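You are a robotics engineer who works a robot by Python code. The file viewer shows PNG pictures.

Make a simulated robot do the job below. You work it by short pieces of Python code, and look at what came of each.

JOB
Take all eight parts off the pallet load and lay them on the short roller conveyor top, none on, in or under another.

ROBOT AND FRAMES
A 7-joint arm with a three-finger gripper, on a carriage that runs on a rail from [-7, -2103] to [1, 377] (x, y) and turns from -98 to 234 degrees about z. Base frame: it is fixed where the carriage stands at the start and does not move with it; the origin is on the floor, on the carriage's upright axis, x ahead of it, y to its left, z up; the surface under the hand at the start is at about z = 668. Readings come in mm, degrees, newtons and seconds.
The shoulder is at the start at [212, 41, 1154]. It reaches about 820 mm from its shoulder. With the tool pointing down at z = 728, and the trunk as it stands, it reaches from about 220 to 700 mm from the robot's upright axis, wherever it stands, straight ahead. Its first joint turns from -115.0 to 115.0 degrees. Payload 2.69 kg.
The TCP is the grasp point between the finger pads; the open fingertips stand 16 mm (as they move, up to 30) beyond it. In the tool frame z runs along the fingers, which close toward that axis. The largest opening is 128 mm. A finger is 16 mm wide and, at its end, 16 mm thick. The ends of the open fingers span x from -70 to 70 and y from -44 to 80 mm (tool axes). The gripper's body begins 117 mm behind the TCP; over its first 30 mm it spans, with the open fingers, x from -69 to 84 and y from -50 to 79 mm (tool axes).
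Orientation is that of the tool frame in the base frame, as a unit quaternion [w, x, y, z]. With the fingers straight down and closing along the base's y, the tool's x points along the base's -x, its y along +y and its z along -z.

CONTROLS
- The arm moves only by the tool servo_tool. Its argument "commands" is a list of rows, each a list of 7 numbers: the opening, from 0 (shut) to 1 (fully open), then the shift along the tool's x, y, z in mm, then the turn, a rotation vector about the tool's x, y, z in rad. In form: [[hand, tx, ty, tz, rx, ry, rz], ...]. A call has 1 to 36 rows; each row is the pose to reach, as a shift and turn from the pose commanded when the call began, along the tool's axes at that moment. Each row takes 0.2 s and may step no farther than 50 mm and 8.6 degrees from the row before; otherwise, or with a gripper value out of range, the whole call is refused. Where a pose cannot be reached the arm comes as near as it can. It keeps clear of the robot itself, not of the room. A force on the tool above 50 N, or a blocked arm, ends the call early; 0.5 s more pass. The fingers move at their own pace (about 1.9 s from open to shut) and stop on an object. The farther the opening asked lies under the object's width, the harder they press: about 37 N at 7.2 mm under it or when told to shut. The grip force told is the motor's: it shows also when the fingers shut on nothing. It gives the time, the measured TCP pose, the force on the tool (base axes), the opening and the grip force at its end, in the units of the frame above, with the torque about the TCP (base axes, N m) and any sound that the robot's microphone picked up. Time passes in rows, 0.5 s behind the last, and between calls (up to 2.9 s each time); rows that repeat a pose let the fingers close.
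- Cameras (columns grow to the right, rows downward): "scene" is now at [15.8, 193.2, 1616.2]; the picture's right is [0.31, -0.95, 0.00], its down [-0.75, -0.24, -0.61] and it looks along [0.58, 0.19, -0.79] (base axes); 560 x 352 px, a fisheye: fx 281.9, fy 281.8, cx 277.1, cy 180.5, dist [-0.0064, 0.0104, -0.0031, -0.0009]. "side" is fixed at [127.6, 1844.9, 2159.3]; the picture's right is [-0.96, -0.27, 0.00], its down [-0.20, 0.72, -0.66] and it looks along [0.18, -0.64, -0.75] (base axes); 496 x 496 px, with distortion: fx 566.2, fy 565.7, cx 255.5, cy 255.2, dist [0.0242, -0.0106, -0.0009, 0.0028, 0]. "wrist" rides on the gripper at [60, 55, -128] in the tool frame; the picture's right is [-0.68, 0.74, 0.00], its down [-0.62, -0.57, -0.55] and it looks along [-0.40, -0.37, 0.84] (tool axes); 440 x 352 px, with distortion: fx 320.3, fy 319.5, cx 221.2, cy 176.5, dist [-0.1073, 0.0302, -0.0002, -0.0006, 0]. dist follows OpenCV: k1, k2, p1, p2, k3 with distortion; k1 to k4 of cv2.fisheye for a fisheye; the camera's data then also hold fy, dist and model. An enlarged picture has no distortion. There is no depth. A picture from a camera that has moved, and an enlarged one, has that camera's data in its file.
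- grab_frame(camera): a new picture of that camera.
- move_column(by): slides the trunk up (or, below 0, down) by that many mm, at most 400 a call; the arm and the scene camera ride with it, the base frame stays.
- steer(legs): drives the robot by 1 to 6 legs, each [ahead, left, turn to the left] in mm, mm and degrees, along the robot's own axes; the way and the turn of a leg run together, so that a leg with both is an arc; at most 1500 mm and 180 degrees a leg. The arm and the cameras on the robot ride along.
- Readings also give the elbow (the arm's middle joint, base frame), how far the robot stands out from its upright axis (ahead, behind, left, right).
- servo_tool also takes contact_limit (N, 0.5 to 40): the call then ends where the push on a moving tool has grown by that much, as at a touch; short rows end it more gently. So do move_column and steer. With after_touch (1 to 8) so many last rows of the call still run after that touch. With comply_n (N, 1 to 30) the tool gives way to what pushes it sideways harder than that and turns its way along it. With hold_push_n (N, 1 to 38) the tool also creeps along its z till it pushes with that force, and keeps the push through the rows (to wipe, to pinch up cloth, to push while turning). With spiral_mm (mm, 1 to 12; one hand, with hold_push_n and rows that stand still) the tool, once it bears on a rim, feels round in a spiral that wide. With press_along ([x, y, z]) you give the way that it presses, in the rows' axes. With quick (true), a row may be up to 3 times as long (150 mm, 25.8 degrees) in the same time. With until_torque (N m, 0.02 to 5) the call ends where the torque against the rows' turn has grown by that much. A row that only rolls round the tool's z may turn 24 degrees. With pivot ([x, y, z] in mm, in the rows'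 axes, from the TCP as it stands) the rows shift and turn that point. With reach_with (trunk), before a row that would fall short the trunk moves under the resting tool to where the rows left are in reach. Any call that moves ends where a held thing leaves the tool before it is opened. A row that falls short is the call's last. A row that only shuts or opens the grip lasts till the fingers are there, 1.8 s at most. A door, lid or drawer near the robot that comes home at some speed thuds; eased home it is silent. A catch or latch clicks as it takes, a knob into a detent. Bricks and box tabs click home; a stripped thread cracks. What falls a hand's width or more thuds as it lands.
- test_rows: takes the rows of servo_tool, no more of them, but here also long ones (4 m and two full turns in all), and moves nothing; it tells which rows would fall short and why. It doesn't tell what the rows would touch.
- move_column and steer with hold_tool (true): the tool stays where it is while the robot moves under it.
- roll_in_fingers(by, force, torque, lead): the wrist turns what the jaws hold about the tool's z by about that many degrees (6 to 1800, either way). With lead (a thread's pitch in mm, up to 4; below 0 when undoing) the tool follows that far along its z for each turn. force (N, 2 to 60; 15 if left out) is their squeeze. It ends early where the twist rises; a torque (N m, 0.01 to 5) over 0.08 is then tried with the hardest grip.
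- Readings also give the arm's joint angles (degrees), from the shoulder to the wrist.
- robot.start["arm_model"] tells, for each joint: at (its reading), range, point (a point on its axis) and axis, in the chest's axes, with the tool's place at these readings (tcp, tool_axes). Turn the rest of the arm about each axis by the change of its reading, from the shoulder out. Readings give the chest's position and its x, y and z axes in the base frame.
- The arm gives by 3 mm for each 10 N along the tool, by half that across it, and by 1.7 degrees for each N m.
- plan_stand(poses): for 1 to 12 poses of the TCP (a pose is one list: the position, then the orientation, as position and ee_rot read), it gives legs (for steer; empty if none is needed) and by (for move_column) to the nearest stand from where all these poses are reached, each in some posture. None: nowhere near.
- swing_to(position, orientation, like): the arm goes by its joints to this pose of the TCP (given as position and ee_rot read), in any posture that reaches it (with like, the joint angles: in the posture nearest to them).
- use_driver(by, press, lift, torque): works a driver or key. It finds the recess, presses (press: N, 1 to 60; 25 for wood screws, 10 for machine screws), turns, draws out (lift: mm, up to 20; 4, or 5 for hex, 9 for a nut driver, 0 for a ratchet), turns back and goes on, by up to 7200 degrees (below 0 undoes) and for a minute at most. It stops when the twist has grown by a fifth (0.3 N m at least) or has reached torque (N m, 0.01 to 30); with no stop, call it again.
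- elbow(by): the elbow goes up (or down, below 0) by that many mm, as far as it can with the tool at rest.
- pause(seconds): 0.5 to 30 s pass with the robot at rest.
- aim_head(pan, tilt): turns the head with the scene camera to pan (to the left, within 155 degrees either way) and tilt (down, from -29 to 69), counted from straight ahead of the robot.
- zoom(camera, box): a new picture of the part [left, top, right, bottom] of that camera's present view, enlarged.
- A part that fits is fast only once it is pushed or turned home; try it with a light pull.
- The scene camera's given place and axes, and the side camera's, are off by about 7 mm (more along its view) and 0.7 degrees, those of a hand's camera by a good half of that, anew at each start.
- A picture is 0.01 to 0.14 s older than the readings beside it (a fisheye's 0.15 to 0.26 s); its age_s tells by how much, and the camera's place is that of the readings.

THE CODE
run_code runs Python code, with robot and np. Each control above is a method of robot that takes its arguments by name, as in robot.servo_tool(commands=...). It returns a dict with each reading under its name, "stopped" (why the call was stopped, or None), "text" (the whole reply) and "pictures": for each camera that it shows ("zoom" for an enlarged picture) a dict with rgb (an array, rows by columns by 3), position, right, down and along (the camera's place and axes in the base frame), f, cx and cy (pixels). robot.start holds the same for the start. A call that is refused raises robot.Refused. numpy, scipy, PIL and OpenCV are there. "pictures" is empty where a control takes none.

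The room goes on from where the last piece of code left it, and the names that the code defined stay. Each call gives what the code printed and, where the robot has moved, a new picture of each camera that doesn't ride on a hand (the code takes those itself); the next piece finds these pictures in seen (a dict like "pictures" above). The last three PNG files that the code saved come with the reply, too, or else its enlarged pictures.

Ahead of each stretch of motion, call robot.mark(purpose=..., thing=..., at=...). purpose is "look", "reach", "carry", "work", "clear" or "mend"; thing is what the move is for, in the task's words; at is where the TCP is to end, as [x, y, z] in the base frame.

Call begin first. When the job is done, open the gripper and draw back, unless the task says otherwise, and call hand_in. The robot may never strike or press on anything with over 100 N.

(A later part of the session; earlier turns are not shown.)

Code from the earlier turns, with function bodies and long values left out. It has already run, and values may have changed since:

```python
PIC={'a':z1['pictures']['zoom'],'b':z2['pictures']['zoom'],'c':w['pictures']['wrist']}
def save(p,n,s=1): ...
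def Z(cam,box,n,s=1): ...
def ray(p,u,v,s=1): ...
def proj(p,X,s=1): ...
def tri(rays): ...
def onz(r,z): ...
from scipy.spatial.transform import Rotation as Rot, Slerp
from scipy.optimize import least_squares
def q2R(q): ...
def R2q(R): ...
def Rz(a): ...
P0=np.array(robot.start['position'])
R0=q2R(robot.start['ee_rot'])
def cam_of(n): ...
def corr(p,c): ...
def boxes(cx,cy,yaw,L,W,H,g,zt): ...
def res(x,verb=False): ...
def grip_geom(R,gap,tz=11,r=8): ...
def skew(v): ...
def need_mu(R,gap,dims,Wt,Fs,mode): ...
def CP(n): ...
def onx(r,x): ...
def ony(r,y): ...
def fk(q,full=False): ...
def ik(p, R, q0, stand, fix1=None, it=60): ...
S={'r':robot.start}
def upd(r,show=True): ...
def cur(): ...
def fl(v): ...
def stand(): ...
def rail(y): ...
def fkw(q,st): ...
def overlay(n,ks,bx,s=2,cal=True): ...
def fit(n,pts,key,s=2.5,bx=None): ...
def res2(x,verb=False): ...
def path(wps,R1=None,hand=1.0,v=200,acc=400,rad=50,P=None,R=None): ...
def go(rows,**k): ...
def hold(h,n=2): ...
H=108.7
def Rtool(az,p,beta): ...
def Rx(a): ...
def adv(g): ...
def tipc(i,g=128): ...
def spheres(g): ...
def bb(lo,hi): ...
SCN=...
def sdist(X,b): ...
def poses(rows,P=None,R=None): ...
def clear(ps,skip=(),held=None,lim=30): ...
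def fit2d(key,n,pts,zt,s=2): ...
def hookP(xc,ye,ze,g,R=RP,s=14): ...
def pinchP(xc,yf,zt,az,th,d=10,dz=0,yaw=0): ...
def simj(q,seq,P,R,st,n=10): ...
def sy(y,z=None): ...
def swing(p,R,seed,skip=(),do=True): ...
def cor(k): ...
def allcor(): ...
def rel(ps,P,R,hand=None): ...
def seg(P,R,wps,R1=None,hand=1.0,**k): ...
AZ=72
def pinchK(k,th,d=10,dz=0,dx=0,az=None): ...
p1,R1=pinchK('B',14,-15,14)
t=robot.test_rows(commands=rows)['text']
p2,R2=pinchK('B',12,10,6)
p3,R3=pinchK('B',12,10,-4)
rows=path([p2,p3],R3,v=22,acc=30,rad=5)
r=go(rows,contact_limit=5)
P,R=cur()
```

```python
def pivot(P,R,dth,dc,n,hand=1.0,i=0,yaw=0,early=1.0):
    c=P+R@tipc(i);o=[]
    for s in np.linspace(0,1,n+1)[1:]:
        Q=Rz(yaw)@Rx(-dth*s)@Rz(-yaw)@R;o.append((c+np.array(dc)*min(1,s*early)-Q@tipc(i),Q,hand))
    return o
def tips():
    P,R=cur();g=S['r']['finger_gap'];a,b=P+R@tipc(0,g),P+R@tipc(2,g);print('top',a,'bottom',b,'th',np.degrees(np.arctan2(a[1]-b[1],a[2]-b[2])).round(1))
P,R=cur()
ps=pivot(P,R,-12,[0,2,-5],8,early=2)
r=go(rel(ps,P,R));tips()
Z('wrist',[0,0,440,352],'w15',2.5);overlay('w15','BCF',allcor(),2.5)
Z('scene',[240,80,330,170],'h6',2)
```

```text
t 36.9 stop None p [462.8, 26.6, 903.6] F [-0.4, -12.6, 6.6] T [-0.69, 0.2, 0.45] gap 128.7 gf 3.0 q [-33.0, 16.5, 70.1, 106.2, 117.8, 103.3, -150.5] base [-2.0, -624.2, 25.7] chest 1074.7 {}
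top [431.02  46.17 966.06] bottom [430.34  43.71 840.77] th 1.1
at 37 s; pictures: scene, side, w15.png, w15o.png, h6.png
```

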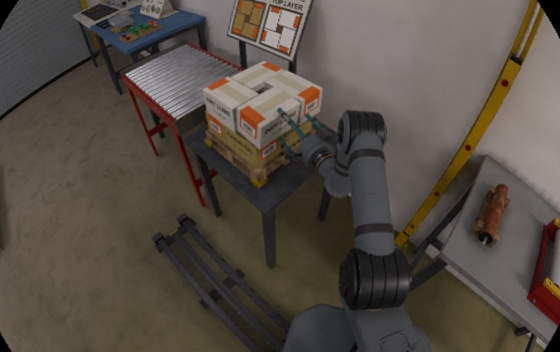

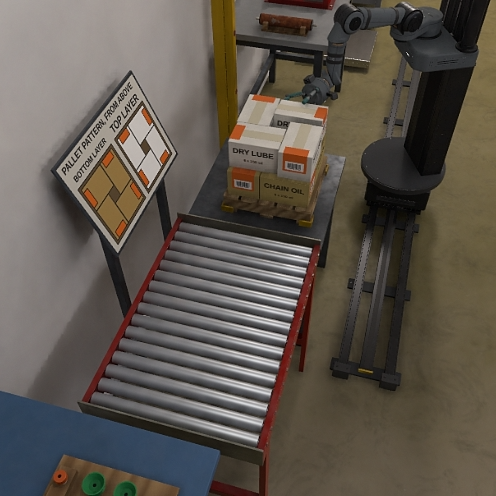

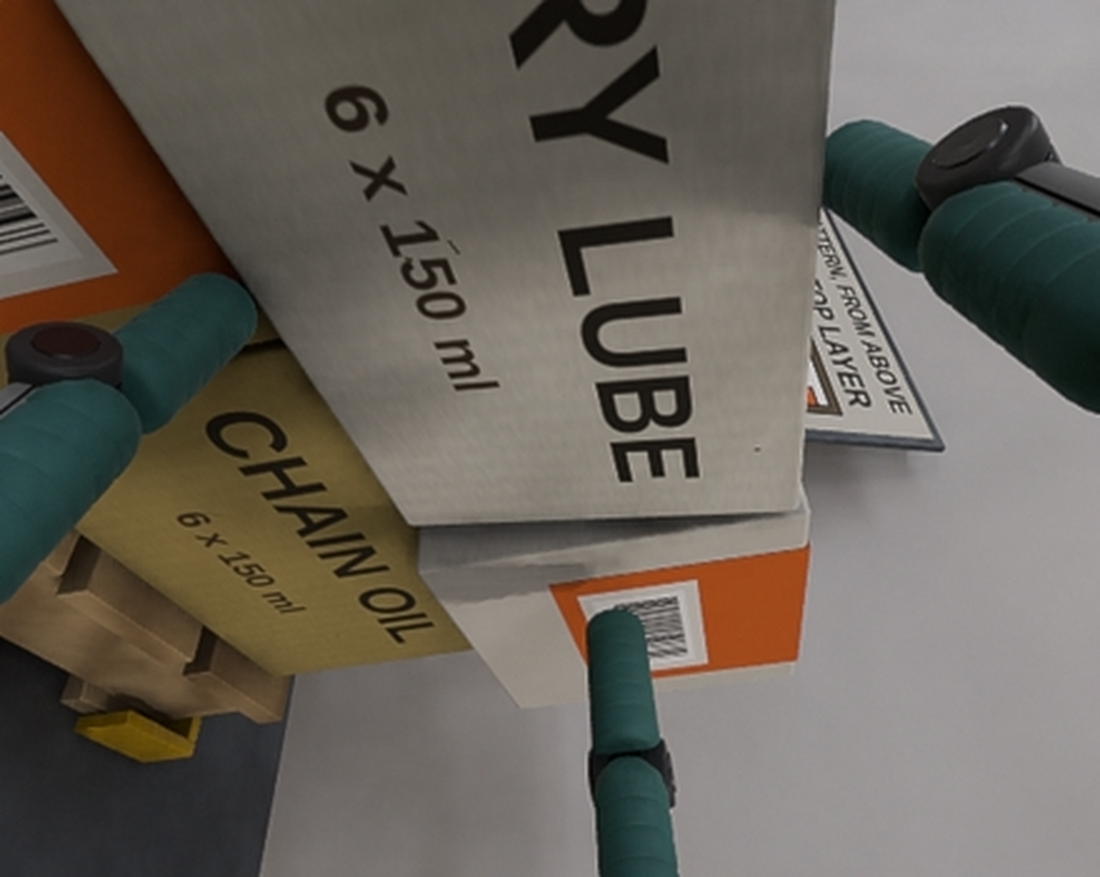

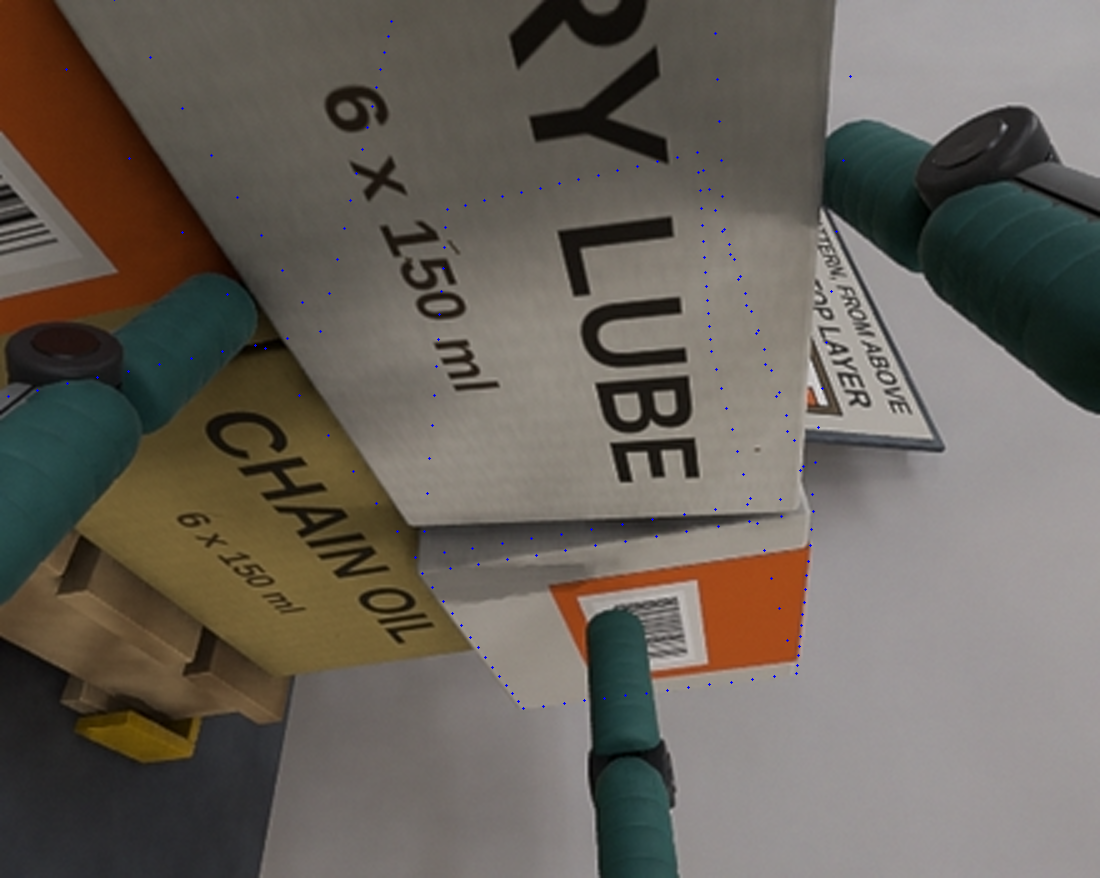

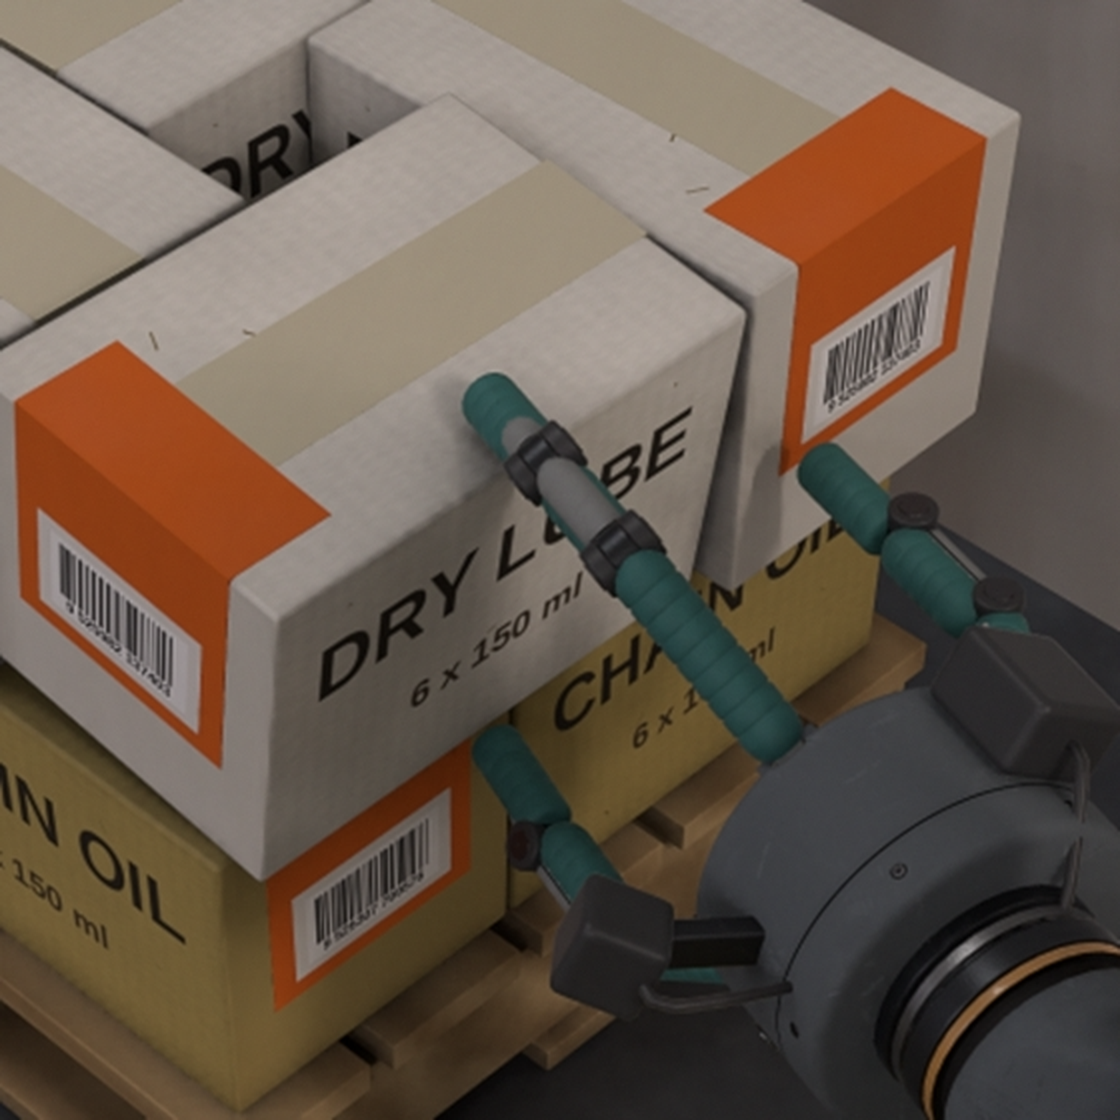

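```python
Z('wrist',[60,85,150,157],'w16',2)
Z('wrist',[295,30,385,102],'w17',2)
Z('side',[250,70,342,162],'s18',2)
P15,R15=cur()
```

```text
at 37 s; pictures: w16.png, w17.png, s18.png
```

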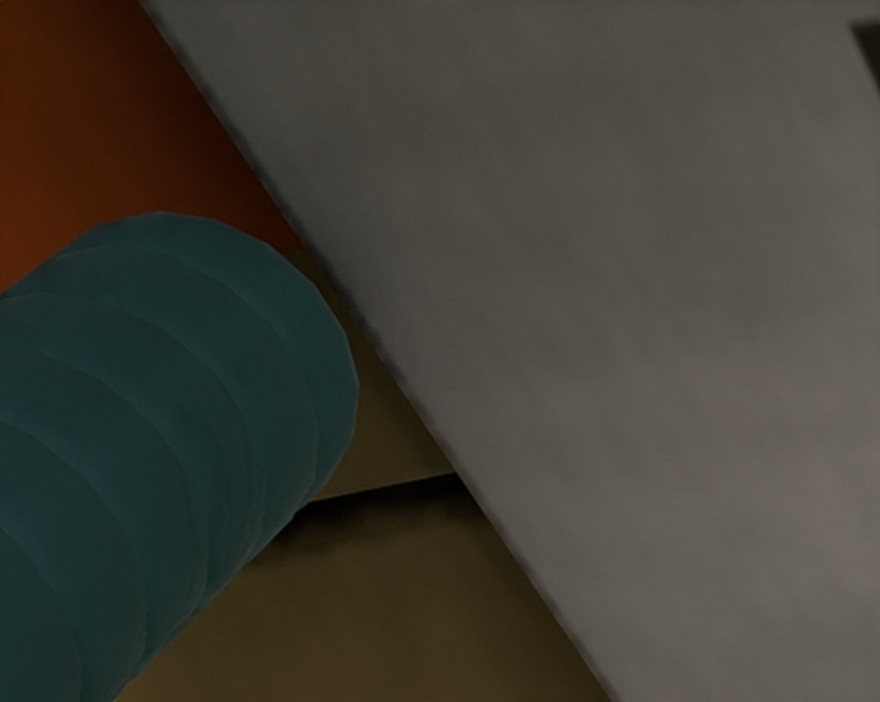

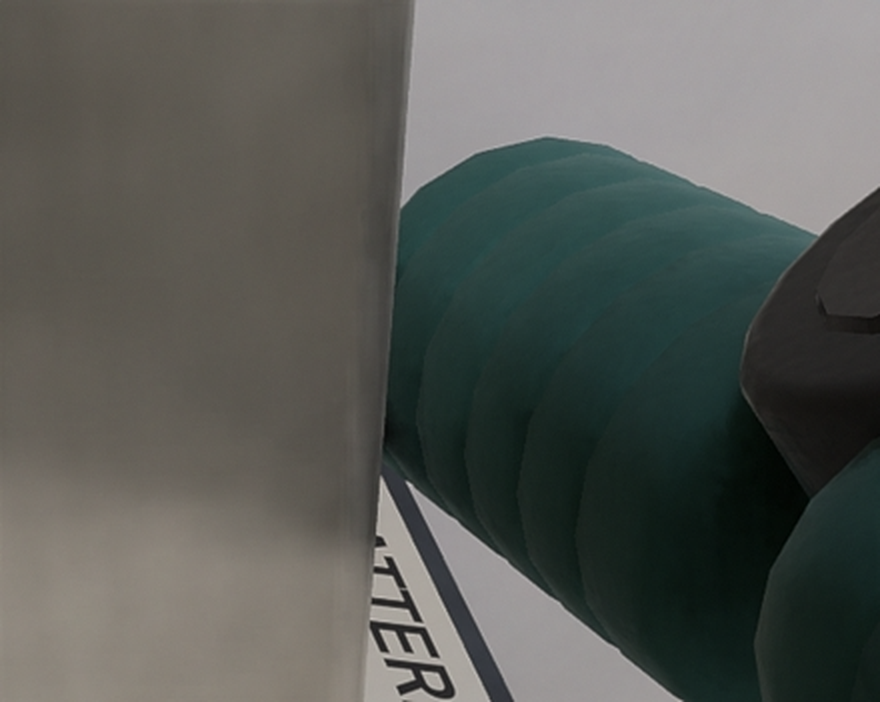

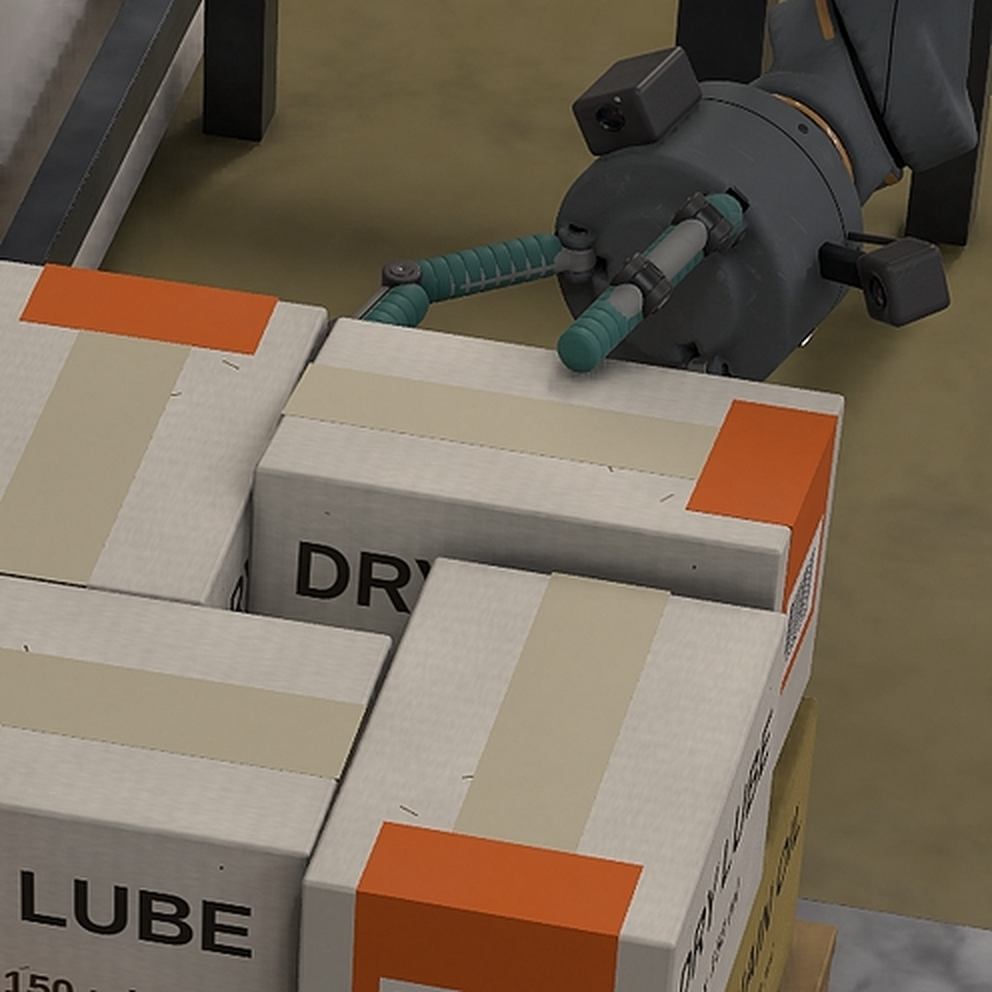

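```python
def fit6(key,views,lines=(),freeH=False,verb=True):
    c,sz,y=SCN[key]
    def pt(k,x): 
        s=sz.copy();s[2]=x[6]
        return c+x[:3]+Rot.from_rotvec(np.radians(x[3:6])).as_matrix()@(np.array([1 if k[0]=='+' else -1,1 if k[1]=='+' else -1,-1 if len(k)>2 else 1])*(s/2-.55))
    def rs(x):
        r=[]
        for n,s,sg,pts in views:
            for k,uv in pts.items():
                o,d=ray(CP(n),*uv,s);r.extend(np.cross(pt(k,x)-o,d)/sg)
        for n,s,sg,a,b,uvs in lines:
            A,B=pt(a,x),pt(b,x)
            for uv in uvs:
                o,d=ray(CP(n),*uv,s);m=np.cross(B-A,d);r.append((A-o)@m/np.linalg.norm(m)/sg)
        return np.r_[r,(x[6]-H)/(3 if freeH else .01),x[:3]/1000,x[3:6]/50]
    o=least_squares(rs,np.r_[np.zeros(6),H])
    if verb:print(key,'centre',c+o.x[:3],'rot',o.x[3:6],'H',o.x[6].round(2),'rms',np.sqrt(np.mean(o.fun**2)).round(2))
    return o.x,pt
x,pt=fit6('B',[('s18',2,1.,{'+-':(336,318),'--':(845,396),'++':(256,467),'-+':(782,548)}),('w15',2.5,.4,{'+-':(801,511),'+-b':(412,526)})],
   [('w15',2.5,.2,'--b','+-b',[(54,0),(275,338)]),('w15',2.5,.2,'--','+-',[(836,0),(822,200)])],True)
print('top edge',(pt('--',x)+pt('+-',x))/2,'bottom edge',(pt('--b',x)+pt('+-b',x))/2)
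for i in (0,2):print('finger end',P15+R15@(tipc(i,128.7)+[0,0,8]))
# layer pitch from the labels in the first side pictures
for a,b in (((677,406),(134,566)),((938,452),(377,611)),((708,304),(155,474)),((912,431),(350,592))):
    A=ony(ray(CP('s4'),*a,2),365.2);B=ony(ray(CP('s4'),*b,2),364.4);print(A-B)
```

```text
B centre [431.88 101.92 909.92] rot [ 7.39  0.14 -0.68] H 109.15 rms 1.15
top edge [431.27  37.01 955.98] bottom edge [431.1   50.9  848.83]
finger end [433.44  53.79 965.9 ]
finger end [432.76  51.34 840.61]
[-181.91    0.8   108.98]
[-181.79    0.8   109.14]
[-181.72    0.8   109.65]
[-182.32    0.8   109.51]
at 37 s; pictures: none, as the robot has not moved
```

```python
H=109.2
Pc,Rc,_=ps[-1]
pn,Rn=pinchP(431,50.5,960.3,AZ,6,-2,3,-0.6)
def lin(P,R,P1,R1,n,hand=1.0,ease=False):
    sl=Slerp([0,1],Rot.from_matrix([R,R1]));ss=np.linspace(0,1,n+1)[1:]
    if ease: ss=(1-np.cos(ss*np.pi))/2
    return [(P+(P1-P)*s,sl(min(s,1)).as_matrix(),hand) for s in ss]
pm,Rm=pinchP(431,50.5,960.3,AZ,5,2,-1.5,-0.6)
robot.mark(purpose='mend',thing='first carton: let it settle flat',at=fl(pn))
ps=lin(Pc,Rc,pm,Rm,4)+lin(pm,Rm,pn,Rn,3)
r=go(rel(ps,Pc,Rc));tips();print(pn+Rn@tipc(0))
Z('wrist',[0,0,440,352],'w18',2.5)
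Z('scene',[240,80,330,170],'h7',2)
Z('side',[222,70,342,190],'s19',2)
```

```text
t 38.7 stop None p [462.7, 26.2, 909.1] F [-0.3, -0.4, -0.1] T [0.02, -0.03, 0.02] gap 127.7 gf 0.0 q [-33.5, 16.8, 64.1, 110.8, 121.9, 95.3, -148.4] base [-2.0, -624.2, 25.6] chest 1074.5 {}
top [431.01  51.86 968.82] bottom [431.2   38.17 845.12] th 6.3
[430.98  48.5  971.3 ]
at 39 s; pictures: scene, side, w18.png, h7.png, s19.png
```

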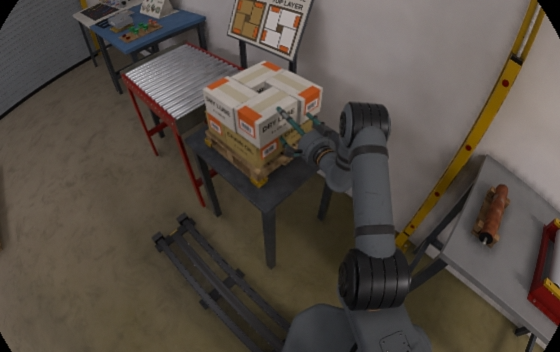

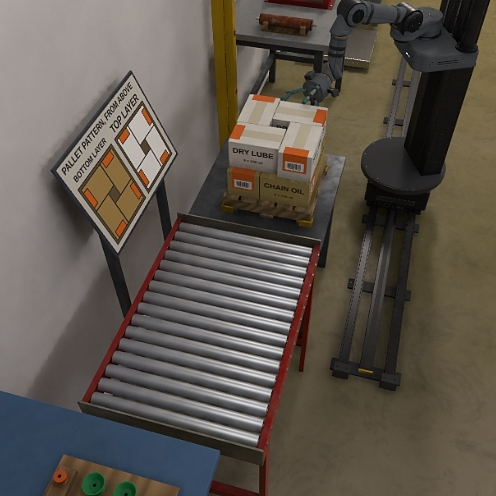

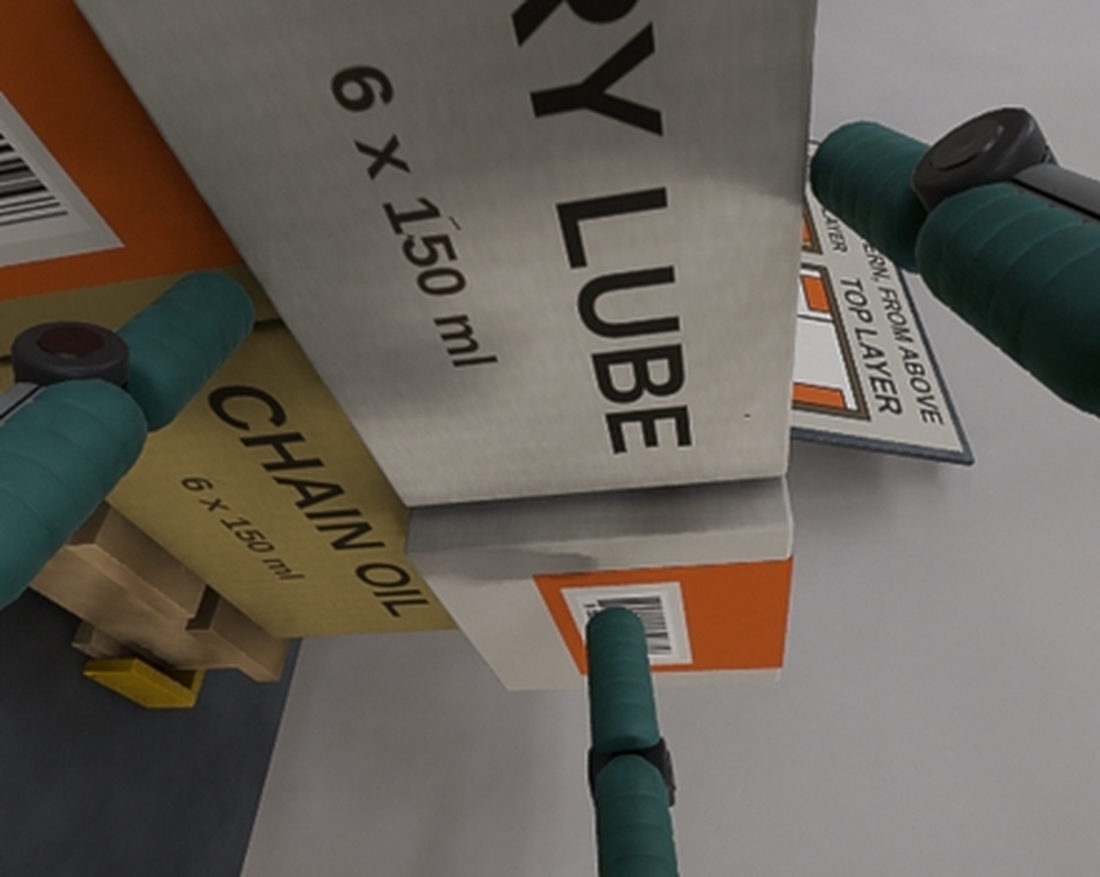

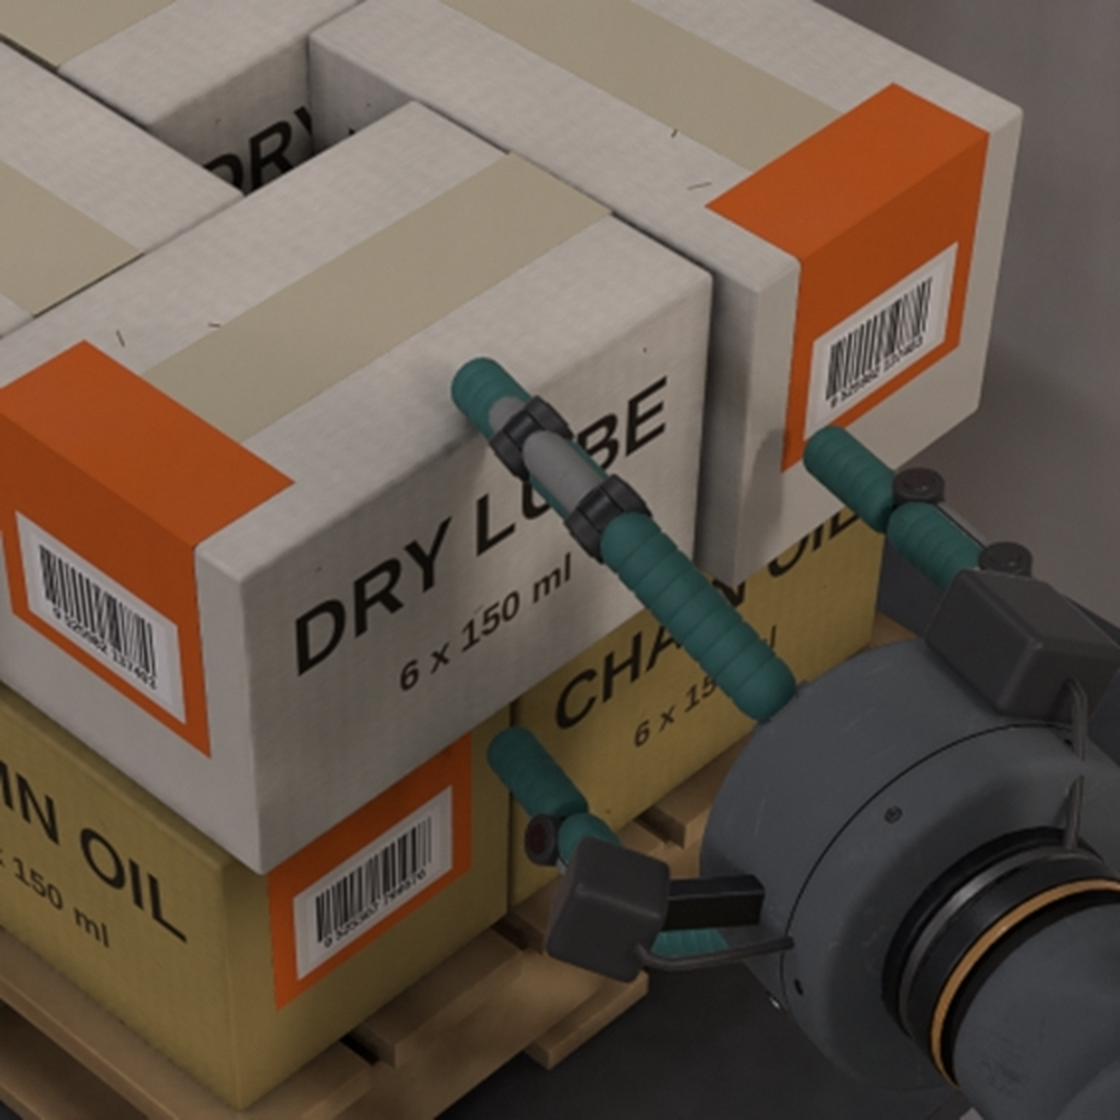

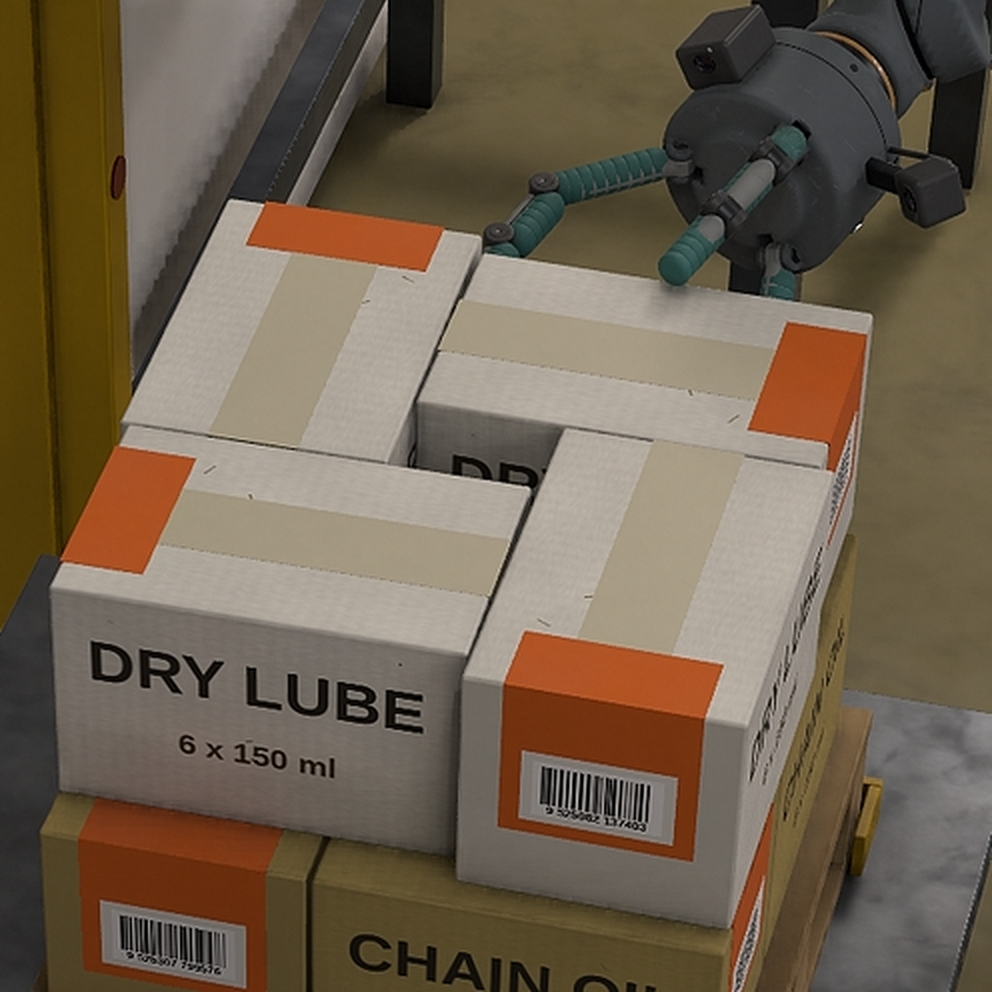

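```python
for k in 'ABCDEFGH': SCN[k][1][2]=H
for k in 'EFGH': SCN[k][0][2]=960-1.5*H
for k in 'CD': SCN[k][0][2]=960-.5*H
fit2d('A','s19',{'-+':(745,725),'--':(833,473),'++':(463,675),'+-':(563,428)},960)
fit2d('B','s19',{'+-':(484,253),'++':(418,403),'--':(874,314)},960)
CT_p=np.array([60,55,-127.8]);Bs=[Rr.T@np.stack([PIC[n]['right'],PIC[n]['down'],PIC[n]['along']],1) for n,Rr in (('w1',R0),('w15',R15),('w18',cur()[1]))]
CT_R=Rot.from_matrix(Bs).mean().as_matrix()
print([Rr.T@(PIC[n]['position']-Pp) for n,Pp,Rr in (('w1',P0,R0),('w15',P15,R15),('w18',*cur()))])
def fixcam(n,P=None,R=None):
    if P is None:P,R=cur()
    p=PIC[n];p['position']=P+R@CT_p;p['right'],p['down'],p['along']=(R@CT_R).T
def face(key,n,top,bot,side=None,s=2.5,sidek='+'):
    # flat carton: fit y, z, yaw (and x) of its near face to edge points in a hand-camera picture
    fixcam(n);c,sz,y=SCN[key];cp=CP(n);f0=c+Rz(y)@[0,-sz[1]/2,sz[2]/2]
    def rs(x):
        Q=Rz(y+x[3])@Rot.from_rotvec(np.radians([x[4],x[5],0])).as_matrix();f=f0+x[:3];r=[]
        for A,e,uvs in ((f+Q@[0,.3,-.3],Q[:,0],top),(f+Q@[0,.3,-H+.3],Q[:,0],bot),(f+Q@[(sz[0]/2-.5)*(1 if sidek=='+' else -1),.5,0],Q[:,2],side or [])):
            for uv in uvs:
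                o,d=ray(cp,*uv,s);m=np.cross(e,d);r.append((A-o)@m/np.linalg.norm(m)/.3)
        return np.r_[r,x[0]/2,x[1:3]/10,x[3]/1.,x[4:]/.2]
    o=least_squares(rs,np.zeros(6));f=f0+o.x[:3];P,R=cur();g=S['r']['finger_gap'];yw=y+o.x[3]
    e0,e2=[Rz(-yw)@(P+R@(tipc(i,g)+[0,0,8]+sg*8*np.array([-.5,.866,0]))-f) for i,sg in ((0,-1),(2,1))]
    print('face',f,'off',o.x,'rms',np.sqrt(np.mean(o.fun**2)).round(2),'| top rim',e0,'bottom rim',e2+[0,0,H]);return f,yw,e0,e2
fB=face('B','w18',[(817,0),(803,210),(786,476)],[(75,0),(283,320),(408,506)],[(408,506),(786,476)])
```

```text
A [397.35 262.13 905.4 ] -0.73 res [-0.1  0.5  0.2 -1.   0.4  0.9 -0.6 -0.5]
B [431.25 112.23 905.4 ] -0.46 res [-0.3  0.6 -0.1 -0.6  0.3  0. ]
[array([  60.1 ,   54.55, -127.19]), array([  60.5 ,   54.4 , -127.73]), array([  60.31,   55.96, -129.54])]
face [432.9   51.86 960.23] off [ 2.11 -1.37  0.23  0.11  0.12  0.09] rms 0.54 | top rim [ 0.59  6.68 -0.2 ] bottom rim [ 0.83 -5.25  1.21]
at 39 s; pictures: none, as the robot has not moved
```

```python
P,R=cur()
robot.mark(purpose='reach',thing='first carton of the top layer',at=fl(P+[0,6,-4]))
ps=pivot(P,R,0,[0,-1,-8],3)
r=go(rel(ps,P,R));tips();CMD=ps[-1][:2]
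Z('wrist',[0,0,440,352],'w19',2.5)
```

```text
t 39.7 stop None p [462.1, 24.7, 906.9] F [-1.2, 3.0, 7.6] T [0.1, 0.22, 0.01] gap 127.9 gf 2.2 q [-33.4, 16.8, 65.4, 109.9, 121.4, 96.5, -148.7] base [-2.0, -624.1, 25.7] chest 1074.6 {}
top [430.49  49.82 966.99] bottom [430.51  37.35 843.  ] th 5.7
at 40 s; pictures: scene, side, w19.png
```

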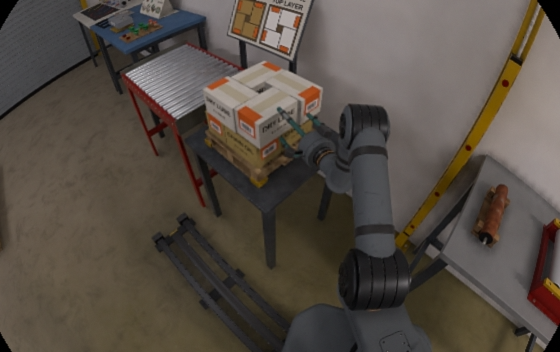

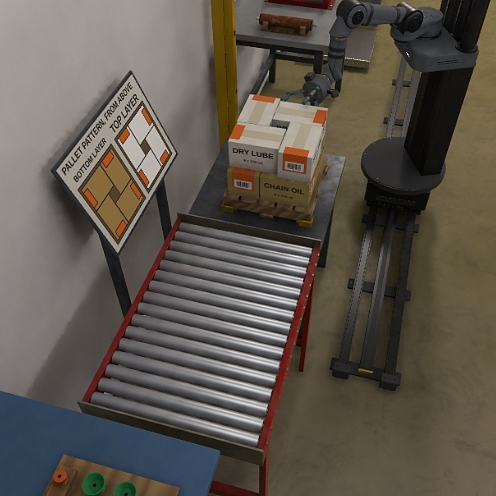

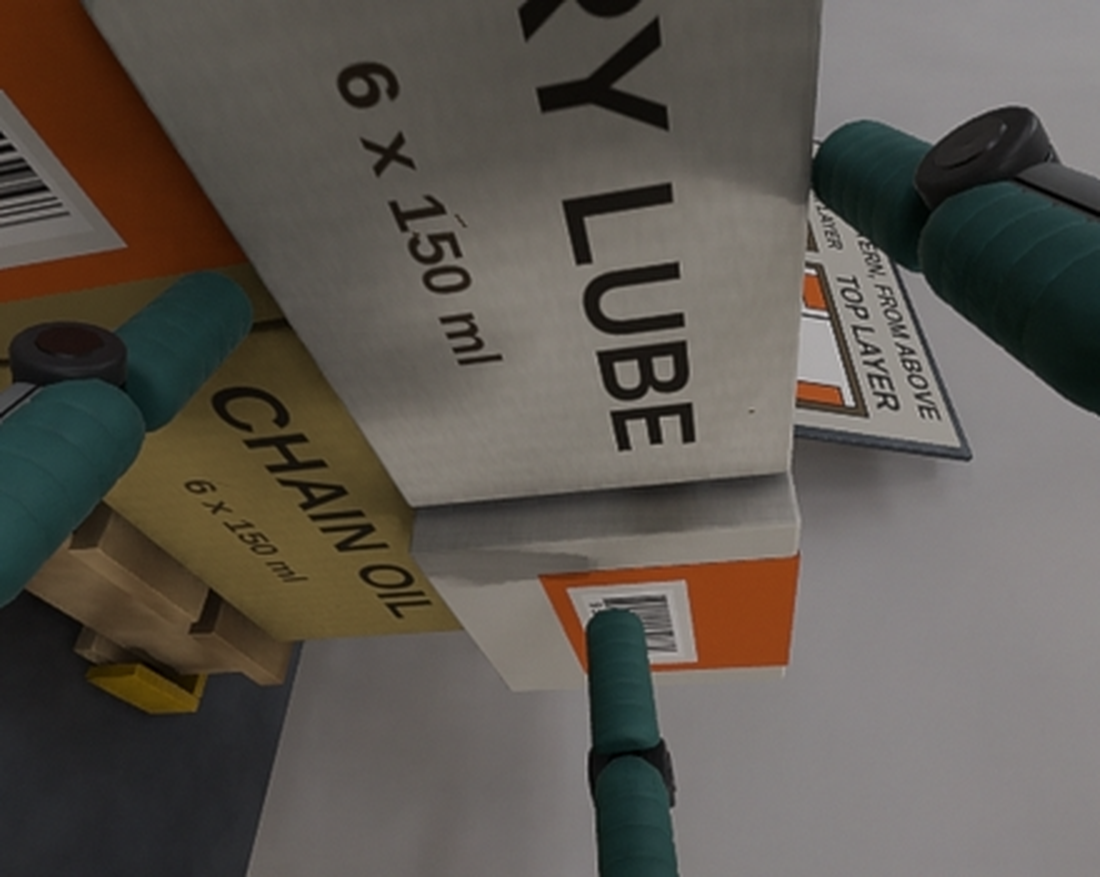

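```python
fB=face('B','w19',[(822,0),(809,210),(790,472)],[(82,0),(289,320),(414,507)],[(414,507),(790,472)])
Pc,Rc=CMD
ps=pivot(Pc,Rc,-1,[0,3,-7],3);ps+=pivot(*ps[-1][:2],-4.5,[0,0,-1],5)
r=go(rel(ps,Pc,Rc));tips();CMD=ps[-1][:2]
Z('wrist',[0,0,440,352],'w20',2.5)
```

```text
face [433.22  51.32 959.49] off [ 2.44 -1.91 -0.51  0.04  0.02  0.02] rms 0.52 | top rim [-0.25  5.26 -1.22] bottom rim [-0.14 -5.62 -0.1 ]
t 41.6 stop None p [462.1, 32.3, 902.1] F [-2.0, -1.2, 17.5] T [0.47, 0.38, 0.13] gap 127.9 gf 2.2 q [-33.5, 16.4, 72.5, 103.7, 118.0, 105.5, -150.5] base [-2.0, -624.1, 25.7] chest 1075.2 {}
top [431.1   49.93 965.11] bottom [429.71  52.29 840.52] th -1.1
at 42 s; pictures: scene, side, w20.png
```

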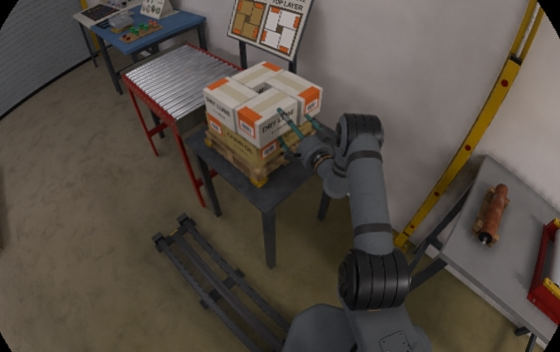

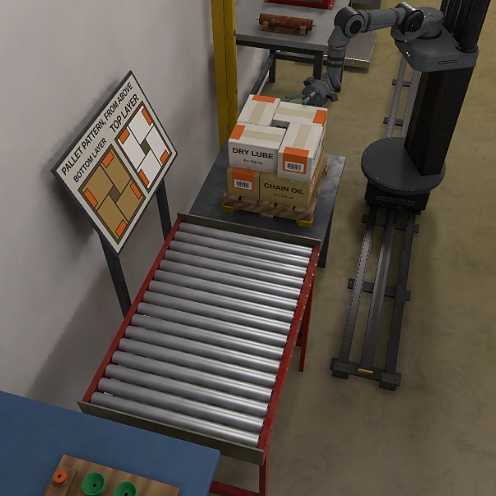

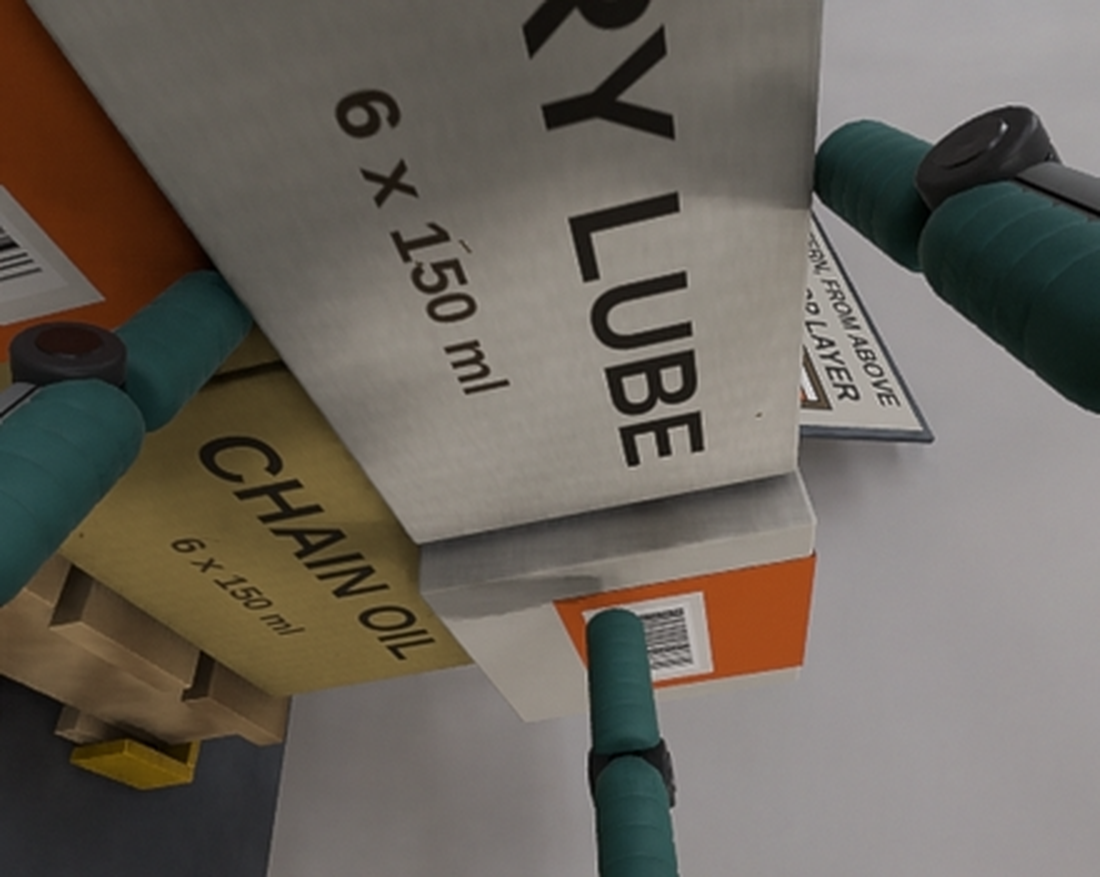

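```python
fB=face('B','w20',[(824,0),(812,210),(798,470)],[(28,0),(286,365),(420,545)],[(420,545),(798,470)])
Pc,Rc=CMD
ps=pivot(Pc,Rc,-.6,[0,0.5,12],3);ps+=pivot(*ps[-1][:2],1.2,[0,4.5,2.5],3)
r=go(rel(ps,Pc,Rc));tips();CMD=ps[-1][:2]
Z('wrist',[0,0,440,352],'w21',2.5)
```

```text
face [434.06  53.16 958.82] off [ 3.27 -0.07 -1.18  0.08  0.02 -0.06] rms 0.73 | top rim [-0.59  4.52 -1.6 ] bottom rim [-1.82  6.57 -0.99]
t 43.0 stop None p [462.8, 34.7, 905.3] F [-0.9, -6.4, -2.2] T [0.27, 0.09, 0.24] gap 128.2 gf 1.6 q [-33.7, 16.5, 70.1, 105.2, 119.3, 102.4, -149.6] base [-2.0, -624.2, 25.6] chest 1072.7 {}
top [431.27  54.67 967.49] bottom [430.81  52.34 842.64] th 1.1
at 43 s; pictures: scene, side, w21.png
```

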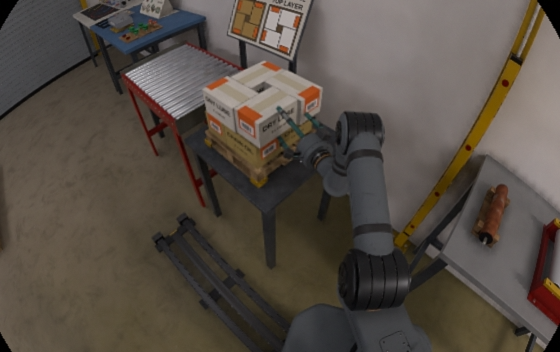

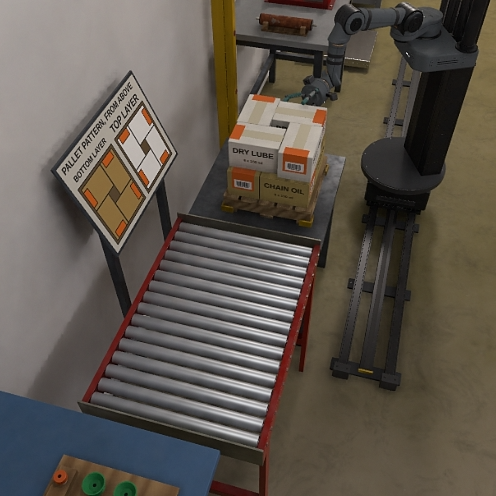

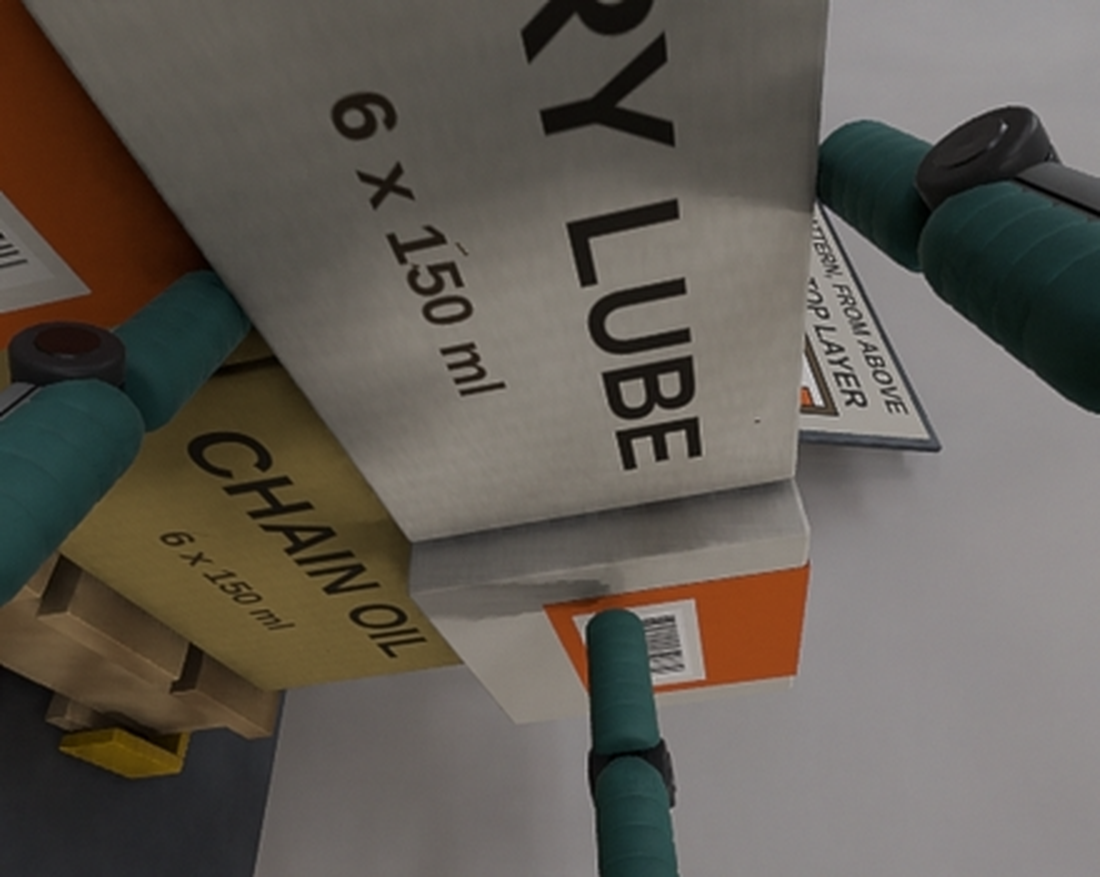

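```python
fB=face('B','w21',[(829,0),(813,210),(794,476)],[(23,0),(280,360),(412,543)],[(412,543),(794,476)])
HG=110/128
Pc,Rc=CMD
robot.mark(purpose='carry',thing='first carton of the top layer',at=fl(pinchP(378,1070,875,AZ,10)[0]))
ps=[(Pc,Rc,HG)]*2+seg(Pc,Rc,[Pc+[0,-8,22]],hand=HG,v=35,acc=100)
r=go(rel(ps,Pc,Rc));tips();CMD=ps[-1][:2]
Z('wrist',[0,0,440,352],'w22',2.5)
Z('scene',[230,75,330,175],'h8',1.5)
```

```text
face [433.42  54.38 960.13] off [ 2.63  1.15  0.13  0.22 -0.32  0.01] rms 0.9 | top rim [ 0.29  7.74 -0.78] bottom rim [-0.1   5.71 -0.45]
t 45.6 stop None p [462.5, 29.9, 927.1] F [0.4, 0.1, -7.4] T [-0.67, -0.27, -0.06] gap 126.8 gf 29.7 q [-34.1, 17.2, 64.8, 110.1, 119.8, 101.1, -149.6] base [-2.0, -624.2, 25.7] chest 1074.1 {}
top [431.09  51.19 988.17] bottom [431.52  47.2  864.56] th 1.9
at 46 s; pictures: scene, side, w22.png, h8.png
```

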